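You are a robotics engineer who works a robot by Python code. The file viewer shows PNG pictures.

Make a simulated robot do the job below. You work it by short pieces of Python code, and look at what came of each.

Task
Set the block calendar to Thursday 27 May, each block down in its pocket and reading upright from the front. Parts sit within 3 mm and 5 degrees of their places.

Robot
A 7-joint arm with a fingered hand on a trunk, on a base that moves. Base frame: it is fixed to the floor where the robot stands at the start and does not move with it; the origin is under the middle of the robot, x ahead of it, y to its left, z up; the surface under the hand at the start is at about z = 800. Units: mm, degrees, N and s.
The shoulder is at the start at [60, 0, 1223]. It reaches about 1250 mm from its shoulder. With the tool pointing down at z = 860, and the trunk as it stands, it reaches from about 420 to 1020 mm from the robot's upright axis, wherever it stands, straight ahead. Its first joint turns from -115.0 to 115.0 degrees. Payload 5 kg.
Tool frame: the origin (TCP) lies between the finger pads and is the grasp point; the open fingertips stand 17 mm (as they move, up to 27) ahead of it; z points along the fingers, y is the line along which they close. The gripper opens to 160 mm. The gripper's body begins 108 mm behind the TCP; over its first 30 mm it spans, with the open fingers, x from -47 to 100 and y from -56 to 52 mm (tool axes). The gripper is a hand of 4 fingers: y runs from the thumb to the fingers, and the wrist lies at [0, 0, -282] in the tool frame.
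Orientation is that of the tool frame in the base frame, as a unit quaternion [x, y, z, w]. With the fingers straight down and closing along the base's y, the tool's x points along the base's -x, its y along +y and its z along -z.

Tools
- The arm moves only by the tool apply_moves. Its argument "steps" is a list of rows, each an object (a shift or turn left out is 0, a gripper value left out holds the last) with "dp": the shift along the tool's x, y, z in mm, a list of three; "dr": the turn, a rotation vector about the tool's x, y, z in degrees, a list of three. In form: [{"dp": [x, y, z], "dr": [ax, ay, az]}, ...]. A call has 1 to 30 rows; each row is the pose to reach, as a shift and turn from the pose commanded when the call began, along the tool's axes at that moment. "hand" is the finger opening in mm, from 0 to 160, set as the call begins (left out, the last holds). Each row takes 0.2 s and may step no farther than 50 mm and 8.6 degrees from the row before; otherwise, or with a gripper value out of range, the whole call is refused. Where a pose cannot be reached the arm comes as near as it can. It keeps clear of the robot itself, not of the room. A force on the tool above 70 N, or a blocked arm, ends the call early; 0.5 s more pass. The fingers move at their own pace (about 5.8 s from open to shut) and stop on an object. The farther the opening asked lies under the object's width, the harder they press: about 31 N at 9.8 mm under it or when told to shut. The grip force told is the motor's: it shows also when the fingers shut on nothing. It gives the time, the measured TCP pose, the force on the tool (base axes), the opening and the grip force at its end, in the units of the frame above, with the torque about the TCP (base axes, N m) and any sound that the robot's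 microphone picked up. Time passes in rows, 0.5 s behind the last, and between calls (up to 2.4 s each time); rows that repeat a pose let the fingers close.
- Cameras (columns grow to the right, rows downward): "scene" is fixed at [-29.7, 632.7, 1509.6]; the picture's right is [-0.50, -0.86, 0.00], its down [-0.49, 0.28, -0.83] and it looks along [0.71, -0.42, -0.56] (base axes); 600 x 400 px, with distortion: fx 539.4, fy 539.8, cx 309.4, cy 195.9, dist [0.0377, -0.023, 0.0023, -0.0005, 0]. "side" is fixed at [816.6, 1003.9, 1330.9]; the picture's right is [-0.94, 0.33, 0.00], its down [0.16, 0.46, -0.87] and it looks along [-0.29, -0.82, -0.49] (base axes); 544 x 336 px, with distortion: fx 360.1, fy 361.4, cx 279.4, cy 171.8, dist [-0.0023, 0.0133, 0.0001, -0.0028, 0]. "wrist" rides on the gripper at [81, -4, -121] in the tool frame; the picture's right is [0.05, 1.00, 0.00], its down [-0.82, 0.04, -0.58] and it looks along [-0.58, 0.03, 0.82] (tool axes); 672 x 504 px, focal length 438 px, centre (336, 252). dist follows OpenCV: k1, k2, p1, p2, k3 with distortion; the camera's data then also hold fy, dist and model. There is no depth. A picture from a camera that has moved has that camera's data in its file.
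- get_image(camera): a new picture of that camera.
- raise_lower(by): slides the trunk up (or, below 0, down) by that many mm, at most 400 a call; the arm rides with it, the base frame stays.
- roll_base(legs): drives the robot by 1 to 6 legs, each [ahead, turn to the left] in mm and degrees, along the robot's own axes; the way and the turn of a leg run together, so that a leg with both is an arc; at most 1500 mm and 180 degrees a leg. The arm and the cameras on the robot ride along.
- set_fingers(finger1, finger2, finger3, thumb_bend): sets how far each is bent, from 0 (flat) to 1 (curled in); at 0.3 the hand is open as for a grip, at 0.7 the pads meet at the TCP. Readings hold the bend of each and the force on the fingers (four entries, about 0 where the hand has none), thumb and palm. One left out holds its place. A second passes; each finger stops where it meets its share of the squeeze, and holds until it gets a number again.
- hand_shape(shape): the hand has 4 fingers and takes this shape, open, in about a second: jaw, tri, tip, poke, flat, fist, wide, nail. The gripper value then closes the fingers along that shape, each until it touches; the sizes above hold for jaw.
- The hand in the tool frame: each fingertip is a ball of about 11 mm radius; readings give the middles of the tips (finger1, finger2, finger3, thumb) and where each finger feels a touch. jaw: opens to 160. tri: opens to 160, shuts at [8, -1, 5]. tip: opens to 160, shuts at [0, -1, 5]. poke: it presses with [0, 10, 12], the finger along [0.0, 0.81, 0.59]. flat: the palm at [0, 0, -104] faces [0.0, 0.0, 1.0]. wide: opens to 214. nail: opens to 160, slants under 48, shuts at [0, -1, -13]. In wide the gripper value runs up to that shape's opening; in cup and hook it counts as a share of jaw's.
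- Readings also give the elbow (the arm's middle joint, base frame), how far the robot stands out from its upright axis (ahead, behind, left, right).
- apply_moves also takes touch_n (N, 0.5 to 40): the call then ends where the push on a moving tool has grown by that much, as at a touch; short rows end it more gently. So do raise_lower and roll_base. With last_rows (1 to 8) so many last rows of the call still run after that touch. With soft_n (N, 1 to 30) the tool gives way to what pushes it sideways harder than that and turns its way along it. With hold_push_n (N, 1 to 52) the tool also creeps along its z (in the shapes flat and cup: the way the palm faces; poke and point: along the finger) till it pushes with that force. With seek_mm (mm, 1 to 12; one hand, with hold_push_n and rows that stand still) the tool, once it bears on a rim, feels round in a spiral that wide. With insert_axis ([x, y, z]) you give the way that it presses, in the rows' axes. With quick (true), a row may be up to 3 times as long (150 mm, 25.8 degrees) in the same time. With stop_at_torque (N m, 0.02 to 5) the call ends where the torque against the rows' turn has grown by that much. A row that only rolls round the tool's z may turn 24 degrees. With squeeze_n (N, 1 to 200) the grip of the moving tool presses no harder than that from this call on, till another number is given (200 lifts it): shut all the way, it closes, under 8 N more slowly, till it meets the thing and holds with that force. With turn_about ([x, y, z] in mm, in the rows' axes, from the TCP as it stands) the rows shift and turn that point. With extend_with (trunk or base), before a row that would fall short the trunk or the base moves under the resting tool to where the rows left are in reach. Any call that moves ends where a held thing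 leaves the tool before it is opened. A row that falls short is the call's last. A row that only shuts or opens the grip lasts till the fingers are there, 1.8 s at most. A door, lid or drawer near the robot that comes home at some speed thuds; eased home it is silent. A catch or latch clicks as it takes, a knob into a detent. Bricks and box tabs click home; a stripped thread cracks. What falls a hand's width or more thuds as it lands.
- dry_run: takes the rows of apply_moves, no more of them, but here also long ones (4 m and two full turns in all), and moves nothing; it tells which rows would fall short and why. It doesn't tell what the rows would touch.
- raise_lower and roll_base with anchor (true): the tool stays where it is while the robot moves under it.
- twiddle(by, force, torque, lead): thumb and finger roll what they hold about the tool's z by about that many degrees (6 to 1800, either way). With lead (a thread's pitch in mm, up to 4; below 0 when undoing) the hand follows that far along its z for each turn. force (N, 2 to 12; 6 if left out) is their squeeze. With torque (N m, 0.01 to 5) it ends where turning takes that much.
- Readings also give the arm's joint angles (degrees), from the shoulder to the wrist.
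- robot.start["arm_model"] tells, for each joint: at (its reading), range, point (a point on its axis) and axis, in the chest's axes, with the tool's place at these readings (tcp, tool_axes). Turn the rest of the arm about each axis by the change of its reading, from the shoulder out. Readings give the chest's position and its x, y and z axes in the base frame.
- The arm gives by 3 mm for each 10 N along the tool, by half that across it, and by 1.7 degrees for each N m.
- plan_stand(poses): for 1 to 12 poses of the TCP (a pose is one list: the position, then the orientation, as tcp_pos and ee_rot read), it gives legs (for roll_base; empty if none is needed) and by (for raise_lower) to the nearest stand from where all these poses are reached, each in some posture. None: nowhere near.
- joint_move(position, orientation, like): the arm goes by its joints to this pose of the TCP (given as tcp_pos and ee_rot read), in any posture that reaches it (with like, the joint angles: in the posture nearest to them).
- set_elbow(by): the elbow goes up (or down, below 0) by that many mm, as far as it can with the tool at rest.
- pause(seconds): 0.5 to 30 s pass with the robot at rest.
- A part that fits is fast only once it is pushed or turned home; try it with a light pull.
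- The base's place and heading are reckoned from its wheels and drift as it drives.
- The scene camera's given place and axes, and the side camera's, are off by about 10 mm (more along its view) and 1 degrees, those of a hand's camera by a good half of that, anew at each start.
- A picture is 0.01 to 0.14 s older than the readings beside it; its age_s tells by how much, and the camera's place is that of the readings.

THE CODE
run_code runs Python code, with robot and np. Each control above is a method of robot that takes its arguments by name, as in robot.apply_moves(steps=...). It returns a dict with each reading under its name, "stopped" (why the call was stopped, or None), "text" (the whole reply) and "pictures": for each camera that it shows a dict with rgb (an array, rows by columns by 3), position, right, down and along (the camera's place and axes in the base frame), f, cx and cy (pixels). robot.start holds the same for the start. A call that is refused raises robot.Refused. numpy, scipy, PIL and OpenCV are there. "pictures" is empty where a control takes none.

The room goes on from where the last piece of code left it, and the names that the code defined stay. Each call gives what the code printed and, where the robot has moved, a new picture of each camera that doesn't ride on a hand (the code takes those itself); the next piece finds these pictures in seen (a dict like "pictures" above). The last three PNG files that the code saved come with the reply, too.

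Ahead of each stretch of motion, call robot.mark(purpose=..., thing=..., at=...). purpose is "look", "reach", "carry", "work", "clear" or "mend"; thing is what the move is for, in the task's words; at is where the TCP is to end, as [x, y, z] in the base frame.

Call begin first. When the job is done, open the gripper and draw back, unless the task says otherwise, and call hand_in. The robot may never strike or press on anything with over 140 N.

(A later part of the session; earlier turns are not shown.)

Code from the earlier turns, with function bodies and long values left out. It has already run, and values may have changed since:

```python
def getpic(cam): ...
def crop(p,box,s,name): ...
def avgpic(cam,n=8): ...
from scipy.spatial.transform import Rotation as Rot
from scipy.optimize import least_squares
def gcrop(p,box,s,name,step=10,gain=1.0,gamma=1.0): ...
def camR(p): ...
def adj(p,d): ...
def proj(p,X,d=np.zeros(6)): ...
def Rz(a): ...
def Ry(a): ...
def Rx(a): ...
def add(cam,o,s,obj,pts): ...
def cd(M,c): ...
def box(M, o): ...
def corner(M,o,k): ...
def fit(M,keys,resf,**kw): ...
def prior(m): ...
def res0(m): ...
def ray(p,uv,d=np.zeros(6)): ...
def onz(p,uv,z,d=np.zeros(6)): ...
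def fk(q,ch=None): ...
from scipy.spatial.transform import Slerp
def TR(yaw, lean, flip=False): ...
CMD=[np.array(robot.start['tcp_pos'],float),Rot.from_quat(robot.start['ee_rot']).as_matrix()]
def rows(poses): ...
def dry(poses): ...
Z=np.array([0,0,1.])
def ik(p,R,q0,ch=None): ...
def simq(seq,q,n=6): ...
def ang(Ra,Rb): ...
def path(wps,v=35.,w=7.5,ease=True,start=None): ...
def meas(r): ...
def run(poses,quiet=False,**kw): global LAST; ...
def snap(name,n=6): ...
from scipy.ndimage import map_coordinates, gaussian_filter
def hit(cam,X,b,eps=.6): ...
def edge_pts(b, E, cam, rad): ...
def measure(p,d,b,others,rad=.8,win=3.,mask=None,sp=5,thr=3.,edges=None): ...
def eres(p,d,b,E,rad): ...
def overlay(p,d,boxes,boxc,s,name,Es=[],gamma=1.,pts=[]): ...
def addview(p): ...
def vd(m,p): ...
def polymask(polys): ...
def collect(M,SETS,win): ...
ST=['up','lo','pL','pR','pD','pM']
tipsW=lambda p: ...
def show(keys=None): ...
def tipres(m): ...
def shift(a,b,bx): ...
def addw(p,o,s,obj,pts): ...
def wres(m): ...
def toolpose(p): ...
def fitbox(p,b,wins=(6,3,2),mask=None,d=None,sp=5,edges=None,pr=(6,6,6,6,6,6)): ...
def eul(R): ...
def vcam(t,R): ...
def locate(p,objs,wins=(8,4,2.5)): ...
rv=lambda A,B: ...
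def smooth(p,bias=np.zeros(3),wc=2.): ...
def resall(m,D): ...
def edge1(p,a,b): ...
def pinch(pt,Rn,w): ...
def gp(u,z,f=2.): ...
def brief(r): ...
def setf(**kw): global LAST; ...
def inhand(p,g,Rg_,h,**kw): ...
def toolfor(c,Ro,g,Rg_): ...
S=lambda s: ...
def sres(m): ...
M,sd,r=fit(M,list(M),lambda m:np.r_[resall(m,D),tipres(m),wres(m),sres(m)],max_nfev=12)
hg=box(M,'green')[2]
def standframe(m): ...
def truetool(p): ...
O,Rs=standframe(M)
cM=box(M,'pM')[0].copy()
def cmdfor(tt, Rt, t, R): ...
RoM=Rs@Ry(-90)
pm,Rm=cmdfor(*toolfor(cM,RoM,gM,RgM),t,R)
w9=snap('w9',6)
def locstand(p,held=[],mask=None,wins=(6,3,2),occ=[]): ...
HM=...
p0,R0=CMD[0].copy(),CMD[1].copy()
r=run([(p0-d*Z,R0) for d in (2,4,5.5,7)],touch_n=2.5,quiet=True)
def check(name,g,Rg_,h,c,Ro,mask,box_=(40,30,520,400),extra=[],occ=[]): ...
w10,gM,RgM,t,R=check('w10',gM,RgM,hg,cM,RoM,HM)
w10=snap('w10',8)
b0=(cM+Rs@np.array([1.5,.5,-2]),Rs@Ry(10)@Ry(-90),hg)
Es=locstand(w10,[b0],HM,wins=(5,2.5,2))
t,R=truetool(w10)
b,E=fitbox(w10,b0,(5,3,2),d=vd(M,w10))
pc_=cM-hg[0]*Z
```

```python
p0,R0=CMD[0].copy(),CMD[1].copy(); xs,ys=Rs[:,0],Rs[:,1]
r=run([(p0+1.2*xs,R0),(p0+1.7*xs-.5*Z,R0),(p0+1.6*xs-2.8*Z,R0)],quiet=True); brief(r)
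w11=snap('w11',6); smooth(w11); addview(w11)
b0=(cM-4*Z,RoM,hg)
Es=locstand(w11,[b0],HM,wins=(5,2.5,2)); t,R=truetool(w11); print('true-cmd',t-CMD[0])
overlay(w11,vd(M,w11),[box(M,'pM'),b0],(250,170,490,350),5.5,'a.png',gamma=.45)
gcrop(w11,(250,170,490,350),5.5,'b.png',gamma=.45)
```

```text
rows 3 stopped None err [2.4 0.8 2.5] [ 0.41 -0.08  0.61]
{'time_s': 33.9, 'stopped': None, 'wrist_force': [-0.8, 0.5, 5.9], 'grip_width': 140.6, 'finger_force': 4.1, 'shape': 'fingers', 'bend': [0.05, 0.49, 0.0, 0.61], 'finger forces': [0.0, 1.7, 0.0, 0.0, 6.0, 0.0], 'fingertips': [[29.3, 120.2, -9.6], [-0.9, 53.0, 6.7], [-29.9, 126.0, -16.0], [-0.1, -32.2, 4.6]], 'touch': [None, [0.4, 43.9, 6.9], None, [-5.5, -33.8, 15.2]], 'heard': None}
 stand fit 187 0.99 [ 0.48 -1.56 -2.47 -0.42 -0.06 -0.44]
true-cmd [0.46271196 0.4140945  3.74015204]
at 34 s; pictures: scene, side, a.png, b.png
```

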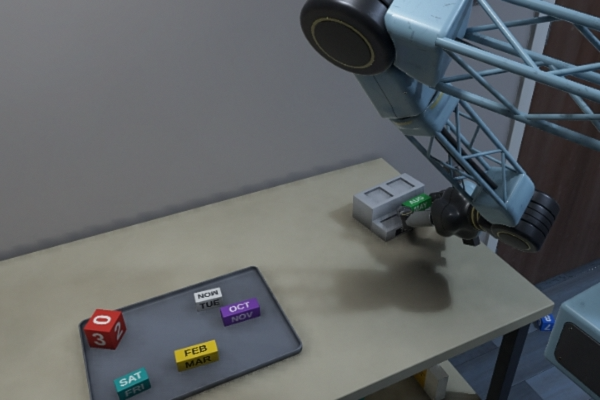

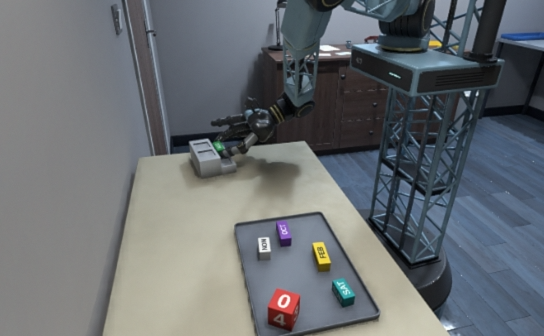

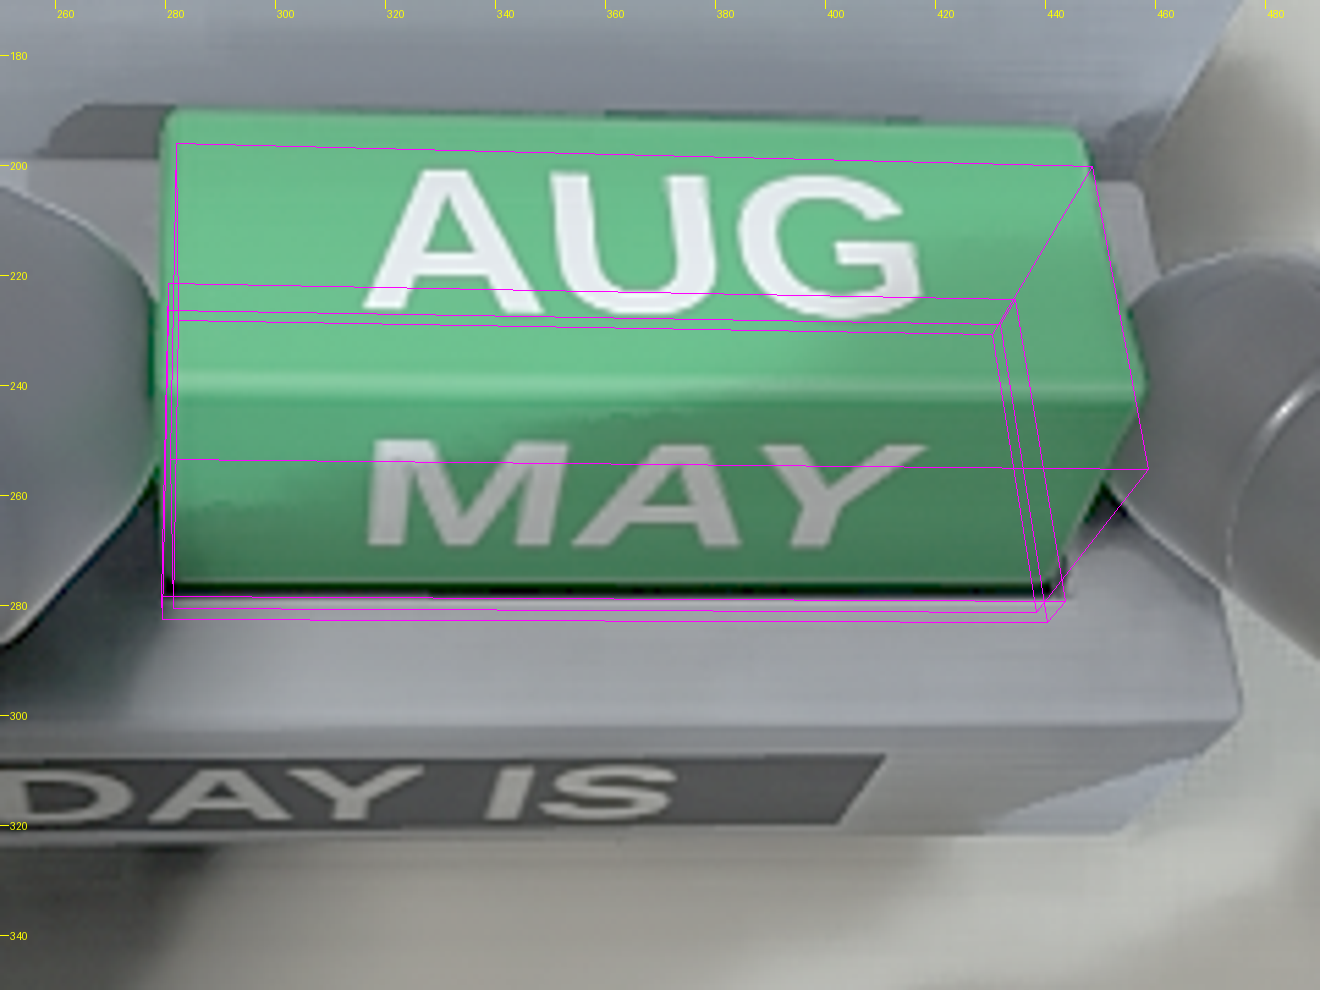

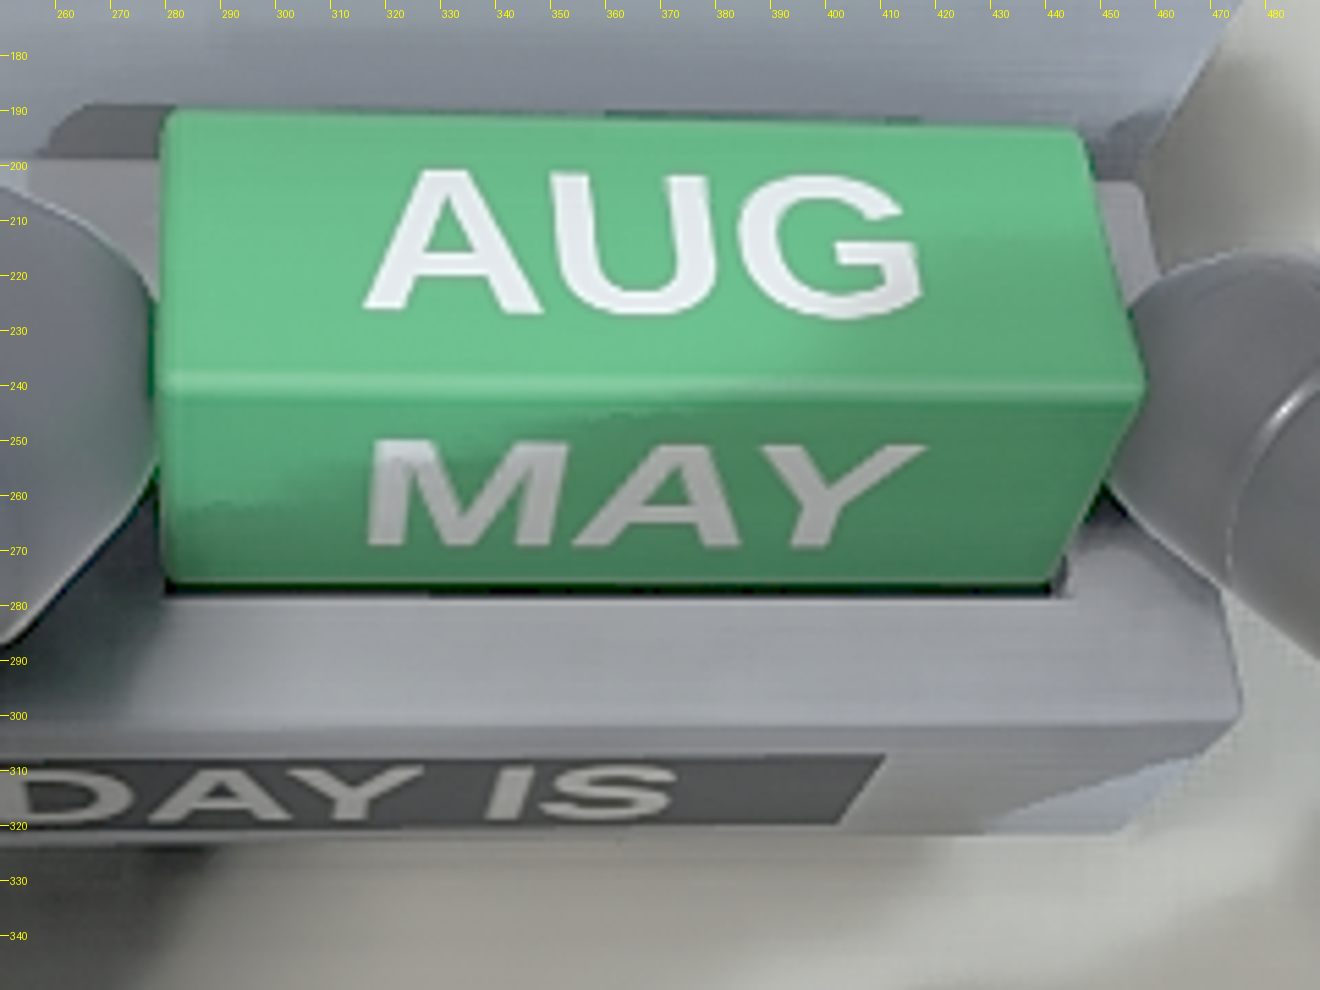

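```python
robot.mark(purpose='clear',thing='month bar (MAY)',at=(CMD[0]+[-20,0,35]).round(1).tolist())
r=setf(finger2=.42,thumb_bend=.585)
w12=snap('w12',6); smooth(w12); addview(w12)
Es=locstand(w12,[b0],HM,wins=(5,2.5,2)); t,R=truetool(w12); print('true-cmd',t-CMD[0])
overlay(w12,vd(M,w12),[box(M,'pM'),b0],(250,170,490,350),5.5,'a.png',gamma=.45)
gcrop(w12,(250,170,490,350),5.5,'b.png',gamma=.45)
```

```text
{'time_s': 35.3, 'stopped': None, 'wrist_force': [0.1, 0.7, 1.4], 'grip_width': 134.4, 'finger_force': 1.0, 'shape': 'fingers', 'bend': [0.15, 0.42, 0.0, 0.57], 'finger forces': [0.1, 0.1, 0.1, 0.0, 1.6, 0.0], 'fingertips': [[29.9, 106.9, -1.5], [-0.3, 66.2, 7.1], [-29.9, 126.0, -16.0], [0.1, -39.1, 4.7]], 'touch': [None, None, None, [-9.0, -34.9, 9.5]], 'heard': None}
 stand fit 179 0.84 [ 0.72 -1.49 -1.31 -0.5  -0.08 -0.29]
true-cmd [0.81710338 0.01261245 2.05090544]
at 35 s; pictures: scene, side, a.png, b.png
```

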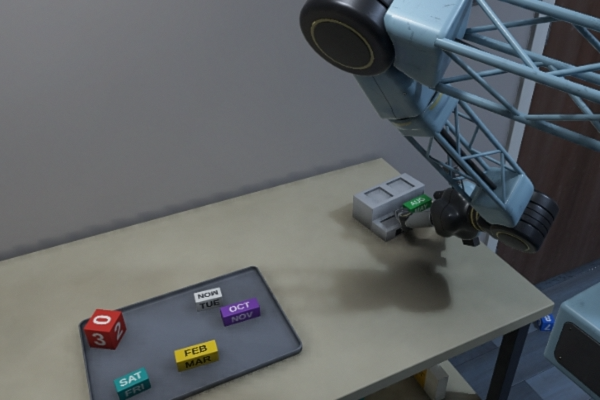

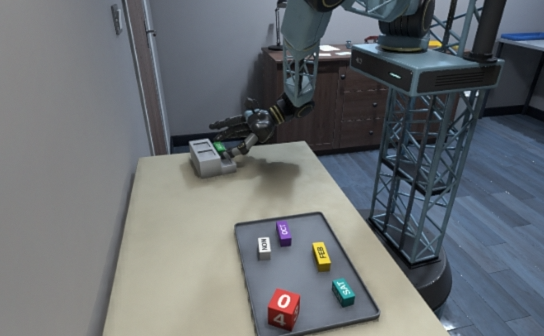

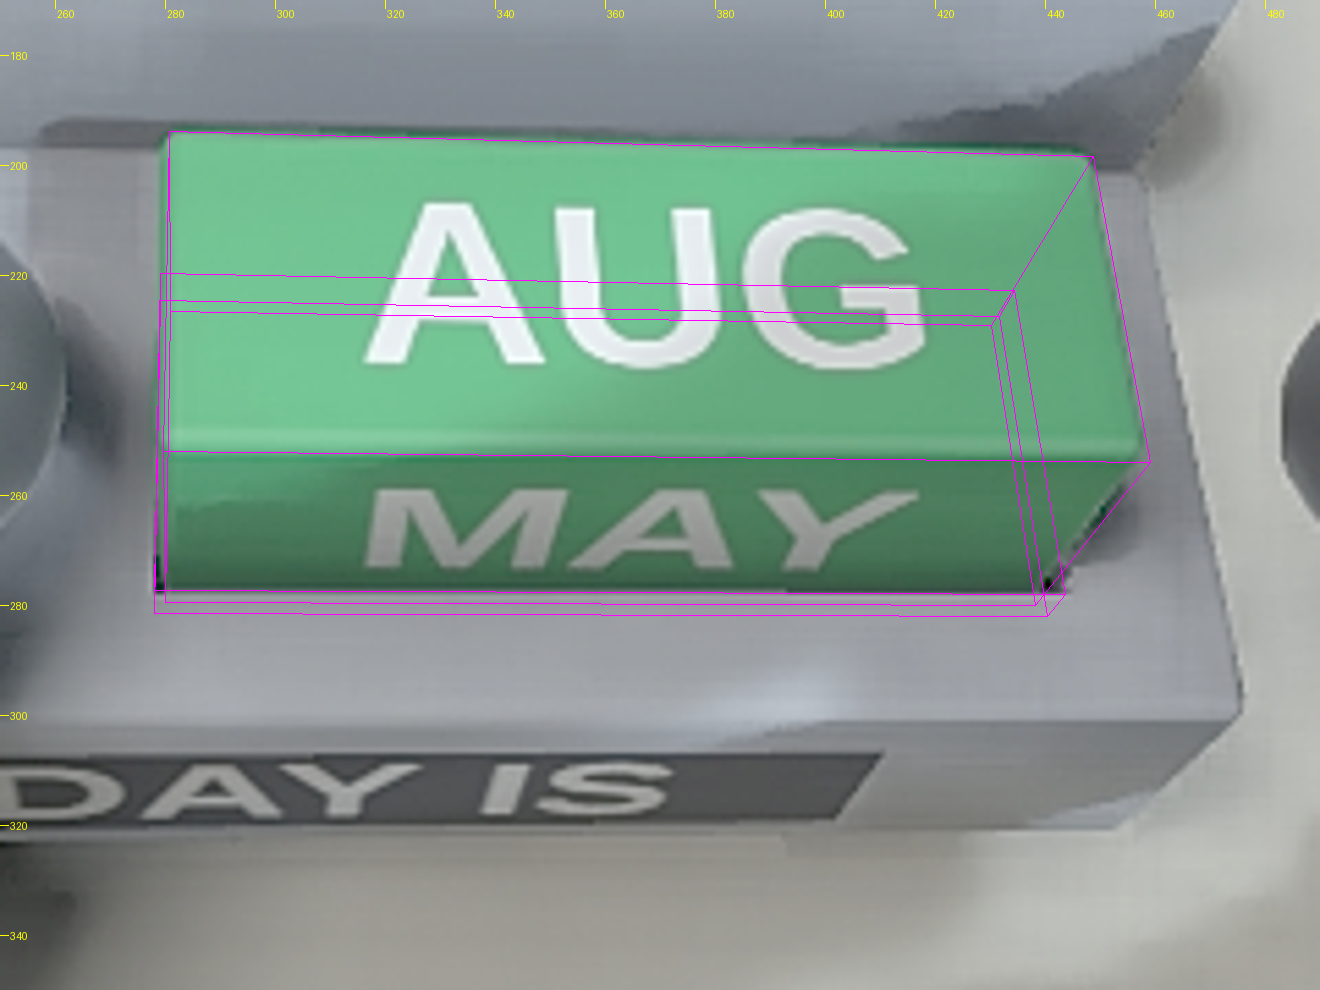

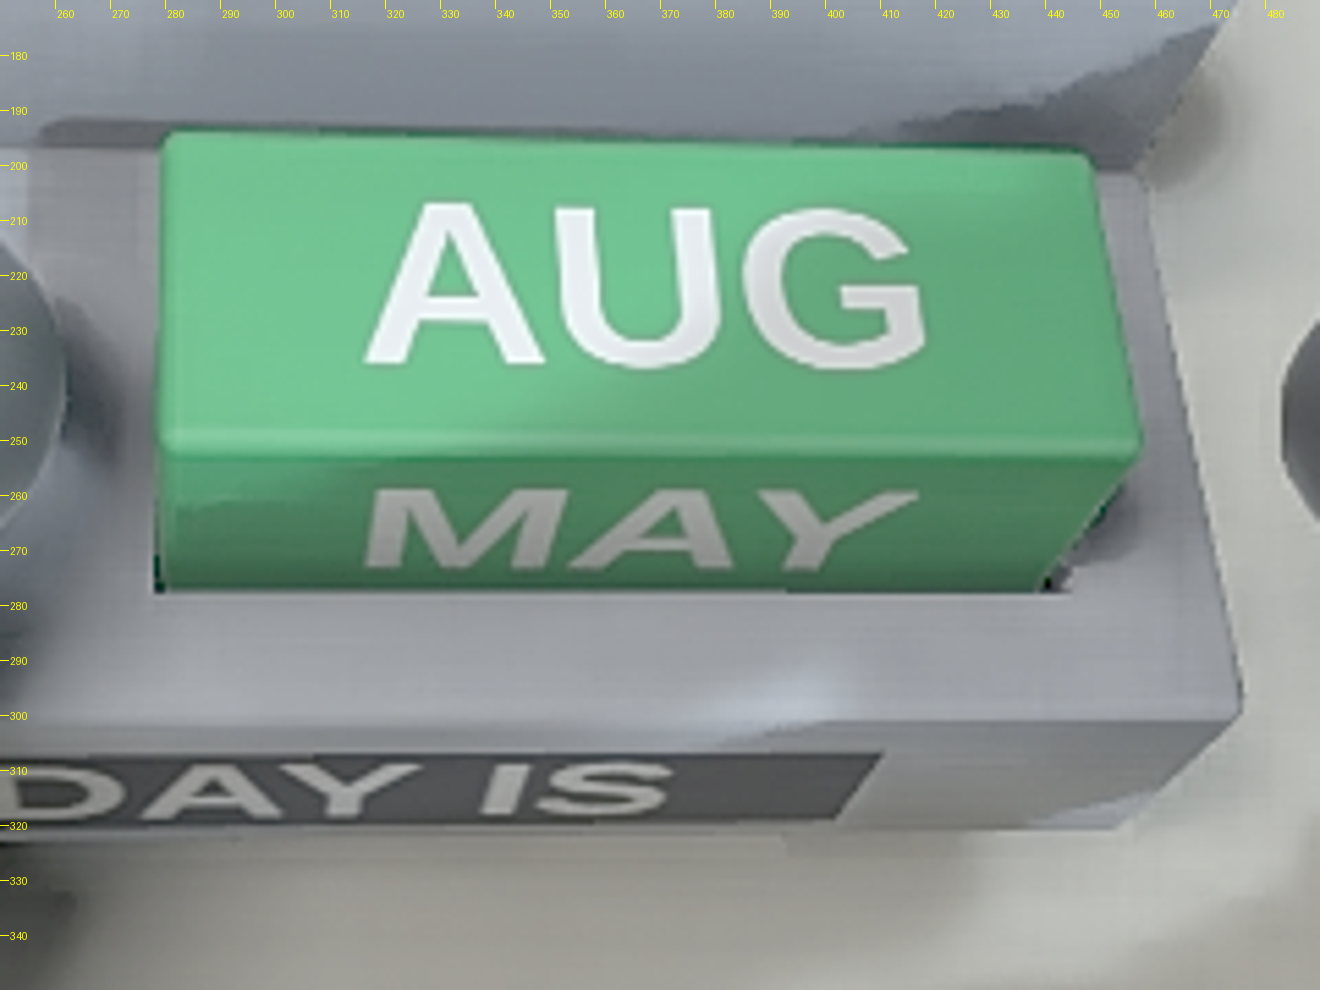

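```python
bMAY=b0
S2={c:avgpic(c) for c in ['scene','side']}
def fitflat(views,o,x0,wins=(3,2,1.5)):
    x=np.array(x0,float); h=box(M,o)[2]; mk=lambda x:(np.array([x[0],x[1],M['zt']+h[2]]),Rz(x[2]),h)
    for w in wins:
        Es=[(p,d,measure(p,d,mk(x),[],M['rad'],w,p.get('mask'))) for p,d in views]
        r=least_squares(lambda x:np.concatenate([eres(p,d,mk(x),E,M['rad'])/.5 for p,d,E in Es if len(E)]),x,loss='cauchy',f_scale=max(1.4,w/2)); x=r.x
    print(o,x.round(2),len(r.fun),np.median(abs(r.fun)).round(2)); return x,mk(x),[E for _,_,E in Es]
FV=lambda S:[(S['scene'],cd(M,'scene')),(S['side'],cd(M,'side'))]
xw,bw_,_=fitflat(FV(S2),'white',[M['whitex']+3,M['whitey']+9,M['whitea']])
xr,br_,_=fitflat(FV(S2),'red',[M['redx']+3,M['redy']+9,M['reda']])
overlay(S2['scene'],cd(M,'scene'),[bw_,br_],(70,270,270,360),6.5,'b.png')
pw,Rw_=pinch(bw_[0]+5.2*Z,TR(xw[2],0,True),46)
p0,R0=CMD[0].copy(),CMD[1].copy()
r=run(path([(p0+12*Z,R0),(p0+[-10,0,38],R0)],v=25),quiet=True)
sl=Slerp([0,1],Rot.from_matrix([R0,Rw_])); S=lambda s:sl(s).as_matrix()
ps=path([(np.array([630,60,915.]),S(.22)),(np.array([645,350,905.]),S(.9)),(pw+45*Z,Rw_)],v=38); dry(ps)
robot.mark(purpose='reach',thing='weekday bar (THU)',at=pw.round(1).tolist())
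r=run(ps,hand=60)
w13=snap('w13'); smooth(w13,np.array([1.,0,0]))
overlay(w13,cd(M,'wrist'),[bw_],(0,0,672,504),2,'a.png')
```

```text
white [652.89 440.61 -12.58] 28 0.29
red [667.91 611.05  51.03] 64 0.22
rows 4 stopped None err [2.  1.1 1. ] [0.01 0.26 0.36]
every row is in reach
fingertips at the last pose, as now bent (base frame): [[658.0, 323.0, 881.0], [639.0, 375.0, 867.0], [597.0, 323.0, 892.0], [661.0, 474.0, 867.0]]
rows 15 stopped None err [0.8 1.3 0.4] [-0.35 -0.15  0.19]
time_s: 40.1
tcp_pos: [653.4, 440.6, 871.7]
ee_rot: [0.994, -0.108, 0.0, 0.018]
wrist_force: [-0.1, 1.7, 0.9]
moment: [-0.03, 0.0, 0.01]
grip_width: 60.5
finger_force: 0.1
shape: tip
bend: [0.01, 0.55, 0.02, 0.55]
finger forces: [0.0, 0.0, 0.0, 0.0, 0.0, 0.1]
fingertips: [[30.2, 124.6, -15.4], [-0.1, 39.5, 5.8], [-29.6, 125.2, -15.6], [0.3, -43.6, 4.6]]
joint angles: [-42.3, 53.4, -7.6, 88.5, 7.2, 40.0, 134.4]
elbow: [376.8, 284.5, 1488.1]
joints allow a turn about the tool's z of: [70.0, -350.0]
trunk travel left (down, up): [-578.0, 412.0]
robot x, y, heading: [-3.9, -1.6, 0.1]
stands out: [761.0, 310.0, 533.0, 350.0]
chest position: [0.5, -0.6, 1223.1]
chest axes: [[1.0, -0.0001, -0.0003], [0.0001, 1.0, -0.0004], [0.0003, 0.0004, 1.0]]
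at 40 s; pictures: scene, side, b.png, a.png
```

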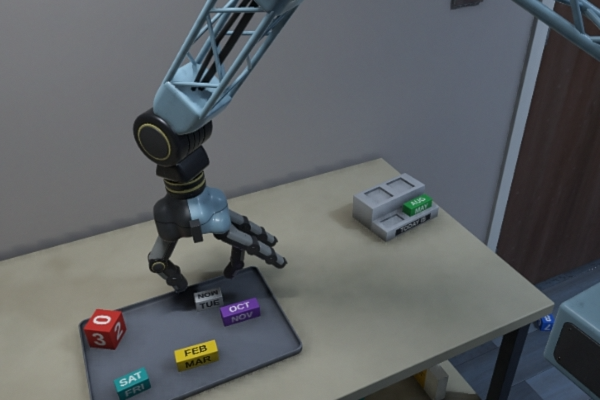

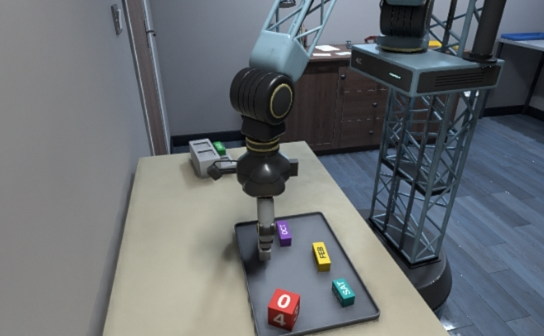

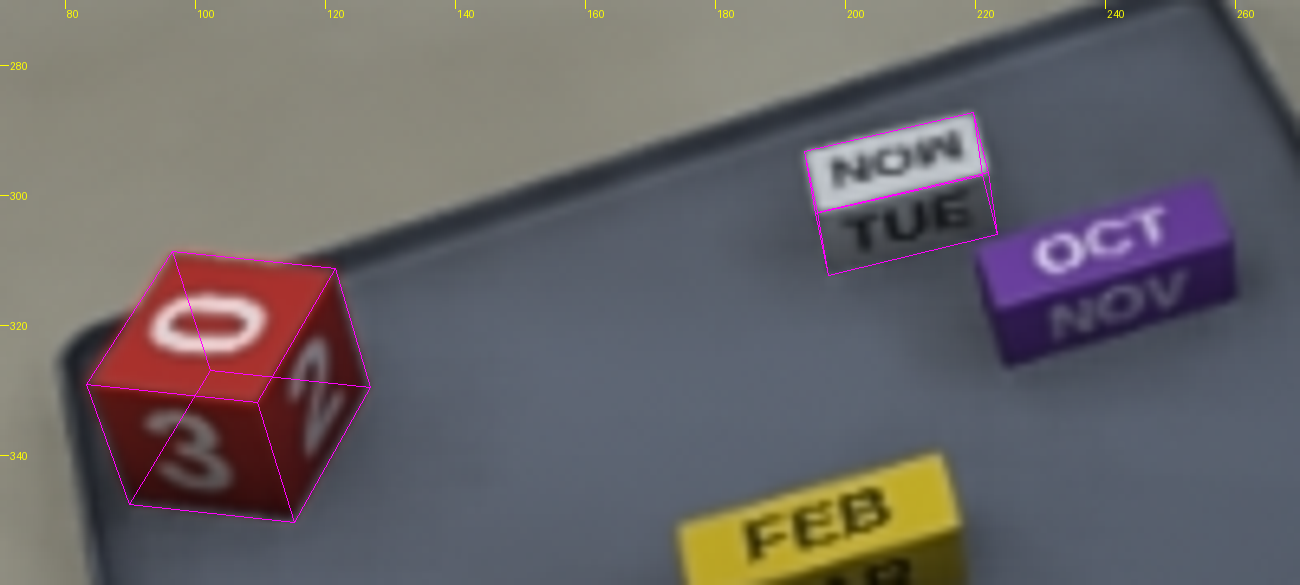

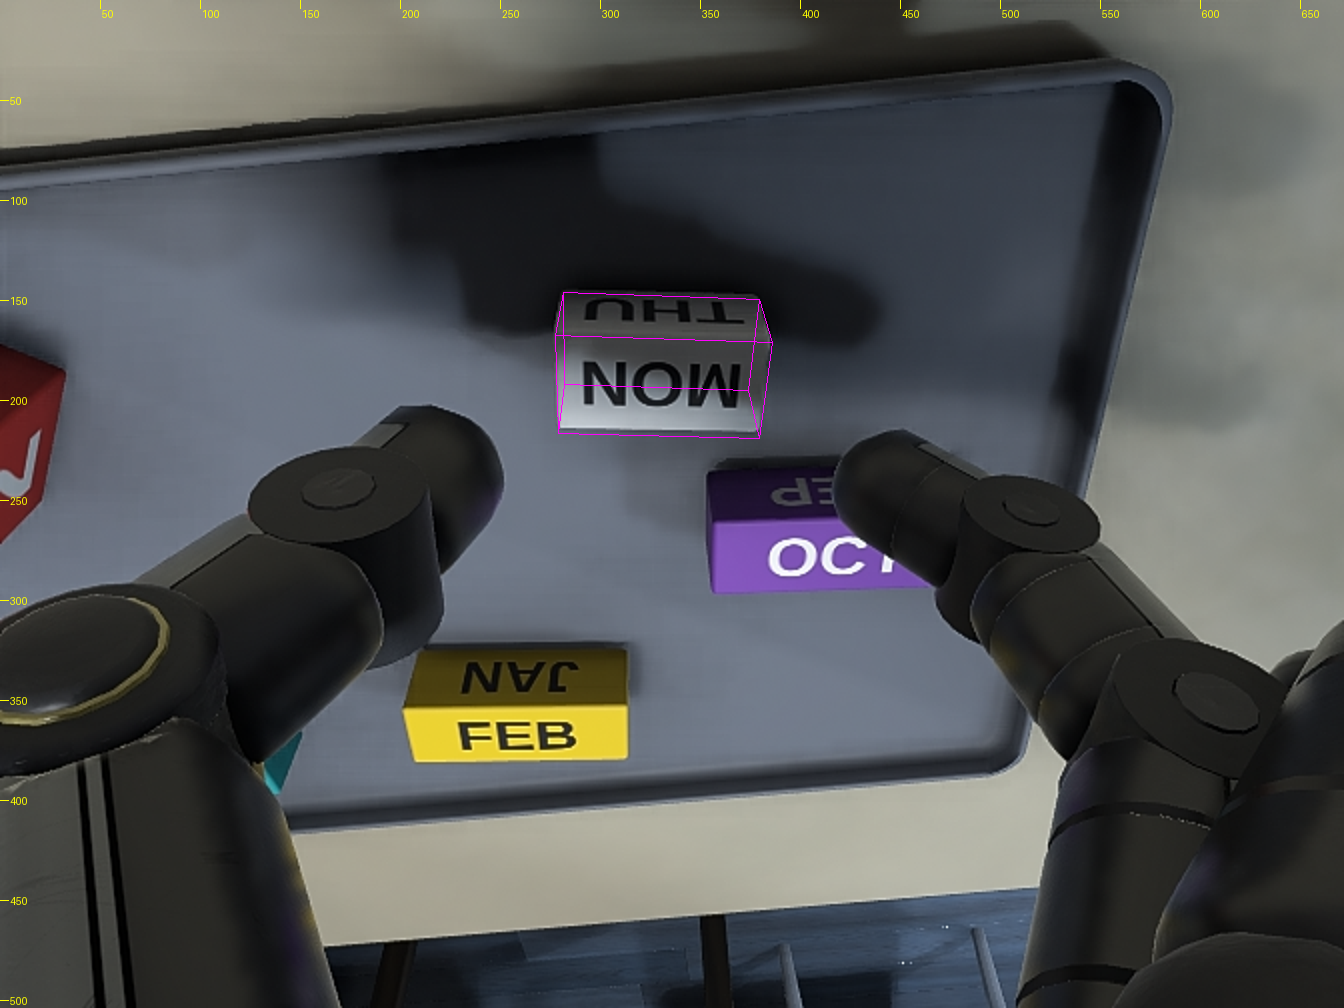

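```python
CMD[0]=CMD[0]+[1.0,.3,.3]
xw,bw_,Es=fitflat([(w13,cd(M,'wrist'))],'white',xw,wins=(5,3,2))
pw,Rw_=pinch(bw_[0]+5.2*Z,TR(xw[2],0,True),46)
r=run(path([(pw,Rw_)],v=22),quiet=True); brief(r)
r=setf(finger1=0,finger3=0,finger2=.66,thumb_bend=.61)
w14=snap('w14'); smooth(w14)
t,R=toolpose(w14); hw=bw_[2]
gW,RgW,b,E=inhand(w14,R.T@(bw_[0]-t),R.T@bw_[1],hw,wins=(8,4,2)); print(gW,b[0],eul(b[1]))
for i in (1,3): print('tip in bar frame',b[1].T@(t+R@w14['tips'][i]-b[0]))
overlay(w14,cd(M,'wrist'),[b],(140,130,540,360),3.4,'a.png',[E],gamma=.7)
```

```text
white [654.25 440.61 -11.77] 57 0.41
rows 4 stopped None err [-1.   0.3  1.3] [-0.46 -0.13 -0.17]
{'time_s': 41.4, 'stopped': None, 'wrist_force': [0.4, -0.1, -0.3], 'grip_width': 60.5, 'finger_force': 0.0, 'shape': 'tip', 'bend': [0.01, 0.55, 0.02, 0.55], 'finger forces': [0.0, 0.0, 0.0, 0.0, 0.1, 0.0], 'fingertips': [[30.2, 124.6, -15.4], [-0.1, 39.5, 5.8], [-29.6, 125.2, -15.6], [0.3, -43.6, 4.6]], 'touch': None, 'heard': None}
{'time_s': 42.7, 'stopped': None, 'wrist_force': [-0.2, -0.5, 1.3], 'grip_width': 147.5, 'finger_force': 2.3, 'shape': 'fingers', 'bend': [0.0, 0.58, 0.0, 0.61], 'finger forces': [0.0, 2.4, 0.0, 0.1, 2.5, 0.1], 'fingertips': [[29.9, 126.3, -17.2], [-0.6, 34.5, 8.2], [-29.1, 125.6, -16.0], [-0.3, -31.9, 5.0]], 'touch': [None, [0.0, 25.3, 7.8], None, [-1.0, -20.2, 4.8]], 'heard': None}
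 fit n 48 med 0.3 sd [0.26 0.17 0.41 1.42 0.37 0.92]
[-1.47338521 -3.2663832  12.855694  ] [653.07798967 442.83582846 813.76405542] [-11.64  -3.19  -0.33]
tip in bar frame [  1.01858505 -37.60331905   5.80438362]
tip in bar frame [ 1.63925291 28.8629612   6.87132397]
at 43 s; pictures: scene, side, a.png
```

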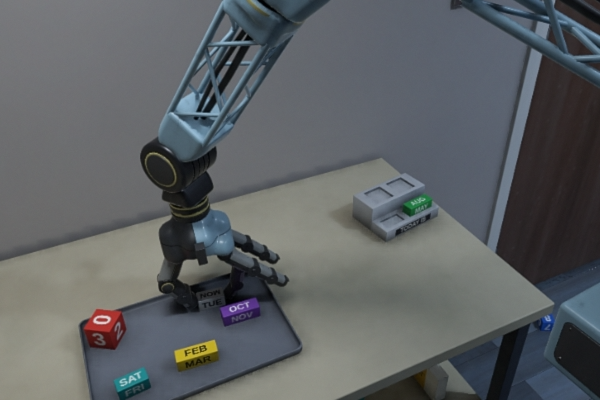

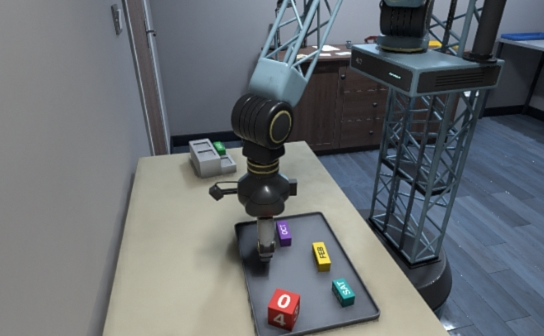

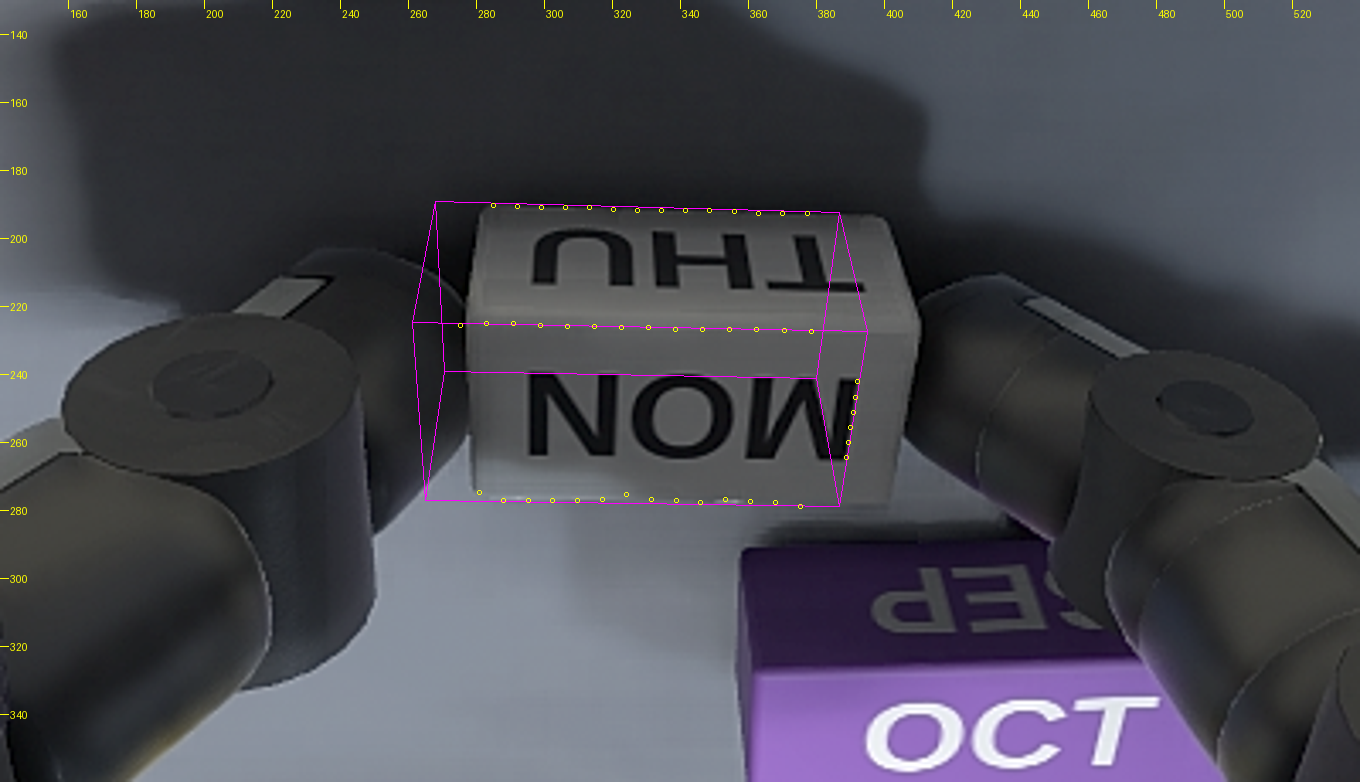

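```python
def rows(poses):
    out=[]; prev=np.zeros(3)
    for p,R in poses:
        v=Rot.from_matrix(CMD[1].T@R).as_rotvec(degrees=True); n=np.linalg.norm(v)
        if n>90:
            v2=v*(n-360)/n
            if np.linalg.norm(v2-prev)<np.linalg.norm(v-prev): v=v2
        prev=v; out.append({'dp':(CMD[1].T@(p-CMD[0])).round(3).tolist(),'dr':v.round(3).tolist()})
    return out
t,R=toolpose(w14)
gW,RgW,b,E=inhand(w14,np.array([0,2.,11]),R.T@bw_[1],hw,wins=(4,3,2)); print(gW,b[0],eul(b[1]))
for i in (1,3): print('tip in bar frame',b[1].T@(t+R@w14['tips'][i]-b[0]))
cD=box(M,'pD')[0].copy(); cD[2]=M['z0']+M['Hl']+hw[2]; RoD=Rs@Rz(180)
pd_,Rd_=toolfor(cD+13*ys,RoD,gW,R.T@Rz(eul(b[1])[0]))
robot.mark(purpose='carry',thing='weekday bar (THU)',at=pd_.round(1).tolist())
p0,R0=CMD[0].copy(),CMD[1].copy()
r=run([(p0+5*Z,R0),(p0+15*Z,R0)],quiet=True); brief(r)
w15=snap('w15',2); sh=shift(w14,w15,(285,195,400,272)); print(sh)
if min(r['finger forces'][1],r['finger forces'][4])>1.8 and np.abs(sh[1]).max()<8:
    tot=rv(Rd_,Rz(180)@R0)[2]+180; print(tot)
    Y=lambda s:Rz(tot*s)@R0
    ps=path([(p0+[0,-3,36],Y(.02)),(np.array([652,370,878.]),Y(.25)),(np.array([650,245,880.]),Y(.52)),(np.array([650,125,880.]),Y(.8)),(pd_+20*Z,Rd_)],v=30,w=8.2); dry(ps)
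    r=run(ps)
    w16=snap('w16',8); smooth(w16); addview(w16); t,R=toolpose(w16)
    overlay(w16,vd(M,w16),[box(M,o) for o in ST]+[(t+R@gW,R@RgW,hw),bMAY],(0,0,672,504),2,'a.png')
```

```text
fit n 75 med 0.51 sd [0.13 0.05 0.22 0.39 0.24 0.31]
[-0.58390578  2.0370548  11.59356284] [652.8591041  437.51427546 815.22821598] [-11.74  -3.01  -0.24]
tip in bar frame [  0.12100811 -32.33204365   4.4703075 ]
tip in bar frame [ 0.6235671  34.1367525   5.43807458]
rows 2 stopped None err [-0.5  0.8  1.2] [-0.24 -0.27 -0.04]
{'time_s': 43.5, 'stopped': None, 'wrist_force': [0.2, 1.0, -0.5], 'grip_width': 145.1, 'finger_force': 3.8, 'shape': 'fingers', 'bend': [0.0, 0.57, 0.0, 0.61], 'finger forces': [0.0, 3.3, 0.1, 0.1, 3.4, 0.1], 'fingertips': [[29.9, 126.3, -17.2], [-0.1, 35.3, 8.5], [-30.0, 129.8, -19.5], [-0.6, -29.8, 2.6]], 'touch': [None, [0.3, 27.6, 7.6], None, [-0.4, -18.7, 4.1]], 'heard': None}
(0.878, array([5.27, 1.1 ], dtype=float32))
196.7
every row is in reach
fingertips at the last pose, as now bent (base frame): [[613.0, 168.0, 894.0], [651.0, 82.0, 866.0], [673.0, 176.0, 896.0], [656.0, 16.0, 868.0]]
rows 26 stopped None err [ 0.  -0.3  0.7] [ 0.05 -0.03  0.01]
time_s: 49.2
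tcp_pos: [653.6, 45.9, 872.2]
ee_rot: [-0.043, 0.999, 0.019, -0.003]
wrist_force: [-0.4, 0.8, 0.8]
moment: [-0.03, -0.02, -0.01]
grip_width: 145.1
finger_force: 3.7
shape: fingers
bend: [0.0, 0.57, 0.0, 0.61]
finger forces: [0.1, 3.3, 0.0, 0.0, 3.4, 0.0]
fingertips: [[30.3, 126.8, -17.0], [-0.1, 35.3, 8.5], [-30.0, 129.8, -19.5], [-0.5, -29.1, 2.7]]
touch: [-, [-0.1, 27.2, 8.3], -, [0.6, -18.5, 3.8]]
joint angles: [27.7, 51.5, 39.6, 113.4, -53.4, 35.4, -47.5]
elbow: [437.5, -167.3, 1507.4]
joints allow a turn about the tool's z of: [320.0, -140.0]
trunk travel left (down, up): [-578.0, 412.0]
robot x, y, heading: [-3.9, -1.6, 0.1]
stands out: [724.0, 310.0, 350.0, 350.0]
chest position: [0.3, -1.1, 1223.6]
chest axes: [[1.0, 0.0001, 0.0], [-0.0001, 1.0, 0.0001], [0.0, -0.0001, 1.0]]
at 49 s; pictures: scene, side, a.png
```

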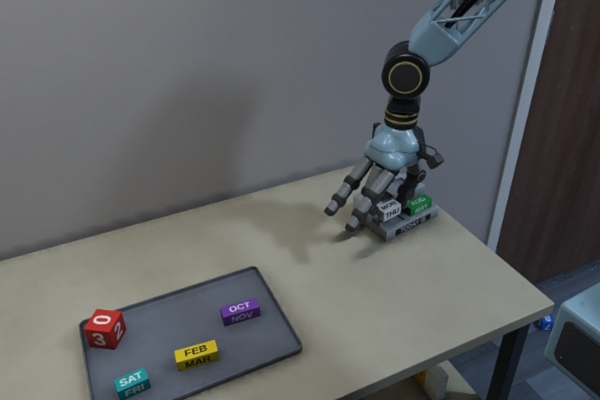

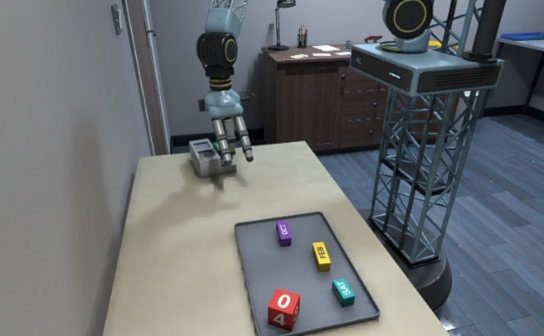

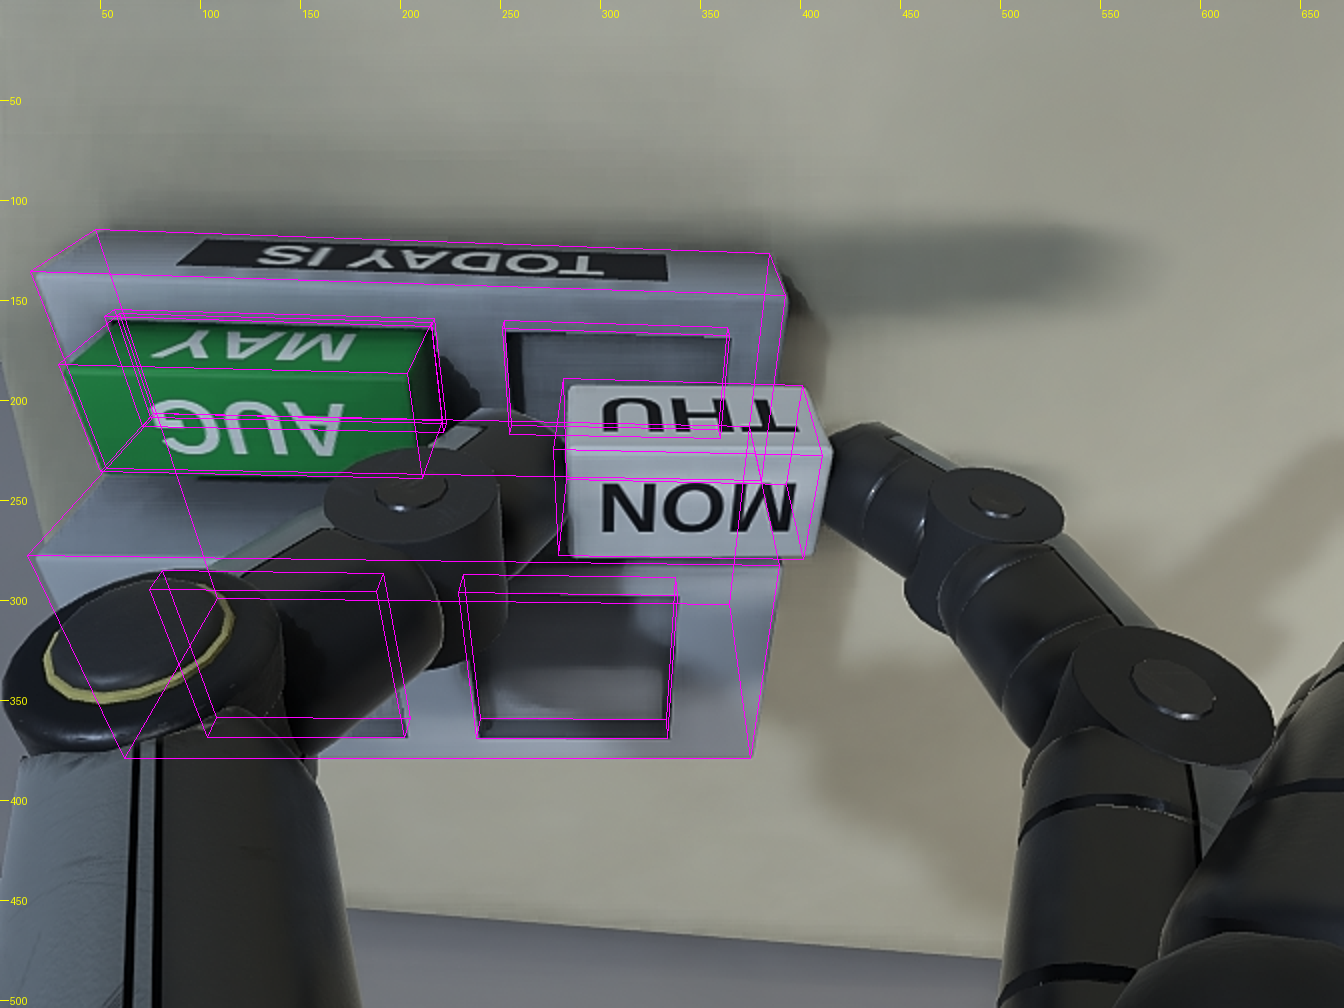

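```python
for p,tp in ((w12,[-9.0,-34.9,9.5]),(w11,[-5.5,-33.8,15.2])):
    t,R=truetool(p); print('touch in stand frame',(Rs.T@(t+R@np.array(tp)-O)).round(1),M['Hl'],'thumb',(Rs.T@(t+R@p['tips'][3]-O)).round(1))
t,R=truetool(w9); print('w9 thumb',(Rs.T@(t+R@w9['tips'][3]-O)).round(1),'finger',(Rs.T@(t+R@w9['tips'][1]-O)).round(1))
def photo(pa,ba,pb,g0,Rg0,margin=2.5,sigs=(3,1.5,.8),pr=(3,3,3,3,3,3),ch=None):
    d=cd(M,'wrist'); c,Ra,h=ba; cam=adj(pa,d)[0]; faces=[]
    for a in range(3):
        for s in (-1,1):
            v=cam-(c+Ra[:,a]*s*h[a]); v/=np.linalg.norm(v)
            if v@Ra[:,a]*s>.15:
                i,j=[k for k in range(3) if k!=a]; U_,V_=np.meshgrid(np.arange(-h[i]+margin,h[i]-margin,.5),np.arange(-h[j]+margin,h[j]-margin,.5))
                X=np.zeros((U_.size,3)); X[:,a]=s*h[a]; X[:,i]=U_.ravel(); X[:,j]=V_.ravel(); faces.append((X,np.linalg.qr(np.c_[np.ones(U_.size),U_.ravel(),V_.ravel()])[0]))
    t,R=toolpose(pb); x=np.zeros(6)
    def samp(im,p,X,Q):
        uv=proj(p,X,d)-.5; v=map_coordinates(im,[uv[:,1],uv[:,0]],order=1); v=v-Q@(Q.T@v); return v/v.std()
    for sg in sigs:
        A,B=[gaussian_filter(p['rgb'].astype(float).min(2),sg) for p in (pa,pb)]
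        ref=[samp(A,pa,c+X@Ra.T,Q) for X,Q in faces]
        def f(x):
            Rr=R@Rot.from_rotvec(np.radians(x[3:])).as_matrix()@Rg0; cc=t+R@(g0+x[:3])
            return np.r_[np.concatenate([(samp(B,pb,cc+X@Rr.T,Q)-rf) for (X,Q),rf in zip(faces,ref)]),x/np.array(pr)]
        r=least_squares(f,x,diff_step=None,x_scale=1.,jac=lambda x:np.stack([(f(x+e*.03)-f(x-e*.03))/.06 for e in np.eye(6)],1)); x=r.x
    print(' photo',x.round(2),'rms',r.fun.std().round(2))
    return g0+x[:3],Rot.from_rotvec(np.radians(x[3:])).as_matrix()@Rg0
x14,b14,_=fitflat([(w14,cd(M,'wrist'))],'white',[652.9,437.5,-11.7])
t,R=toolpose(w14); g14,Rg14=R.T@(b14[0]-t),R.T@b14[1]; print('on tray',g14)
gP,RgP=photo(w14,b14,w16,g14+[0,2,0],Rg14); print('photo',gP)
gE,RgE,b,E=inhand(w16,gP,RgP,hw,wins=(2.5,2)); print('edges',gE,rv(RgE,RgP))
HM2=polymask([[(0,290),(110,275),(155,250),(162,225),(215,212),(235,198),(265,198),(286,215),(284,275),(256,300),(254,335),(160,385),(185,504),(0,504)],[(410,225),(430,205),(460,208),(540,240),(672,330),(672,504),(480,504),(450,310),(408,262)]])
Es=locstand(w16,[b,bMAY],HM2,wins=(4,2.5,2),occ=['pM'])
t,R=truetool(w16); print('true-cmd',(t-CMD[0]).round(2),rv(R,CMD[1]))
for g,Rg_ in ((gP,RgP),(gE,RgE)): print('block vs rim pose',(Rs.T@(t+R@g-cD)).round(2),rv(Rs.T@R@Rg_,Rs.T@RoD))
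overlay(w16,vd(M,w16),[box(M,o) for o in ST]+[(t+R@gP,R@RgP,hw)],(10,100,450,390),3.05,'a.png',Es+[E],gamma=.6)
```

```text
touch in stand frame [-26.8  15.   27.2] 25.18559201870251 thumb [-26.5  19.8  37.2]
touch in stand frame [-20.6  14.   29.6] 25.18559201870251 thumb [-27.6  13.4  39.4]
w9 thumb [-29.2  11.6  43.1] finger [-31.9 -71.5  47.2]
white [653.24 437.5  -11.84] 62 0.26
on tray [-0.20448217  1.98857583 11.20025364]
 photo [ 0.04 -0.36 -0.56  2.25  0.19 -0.07] rms 0.23
photo [-0.16899091  3.63139697 10.63781685]
 fit n 74 med 0.38 sd [0.13 0.08 0.21 0.42 0.2  0.29]
edges [-0.30684147  3.53669733 10.94131857] [ 0.62 -2.07  0.24]
 stand fit 98 0.5 [-0.29 -0.18  0.01 -0.04 -0.06 -0.05]
true-cmd [ 0.13 -0.56  0.46] [-0.   -0.12  0.13]
block vs rim pose [-0.31 13.99 21.48] [-2.26  0.07  0.11]
block vs rim pose [-0.18 13.9  21.17] [-2.88 -1.98 -0.24]
at 49 s; pictures: a.png
```

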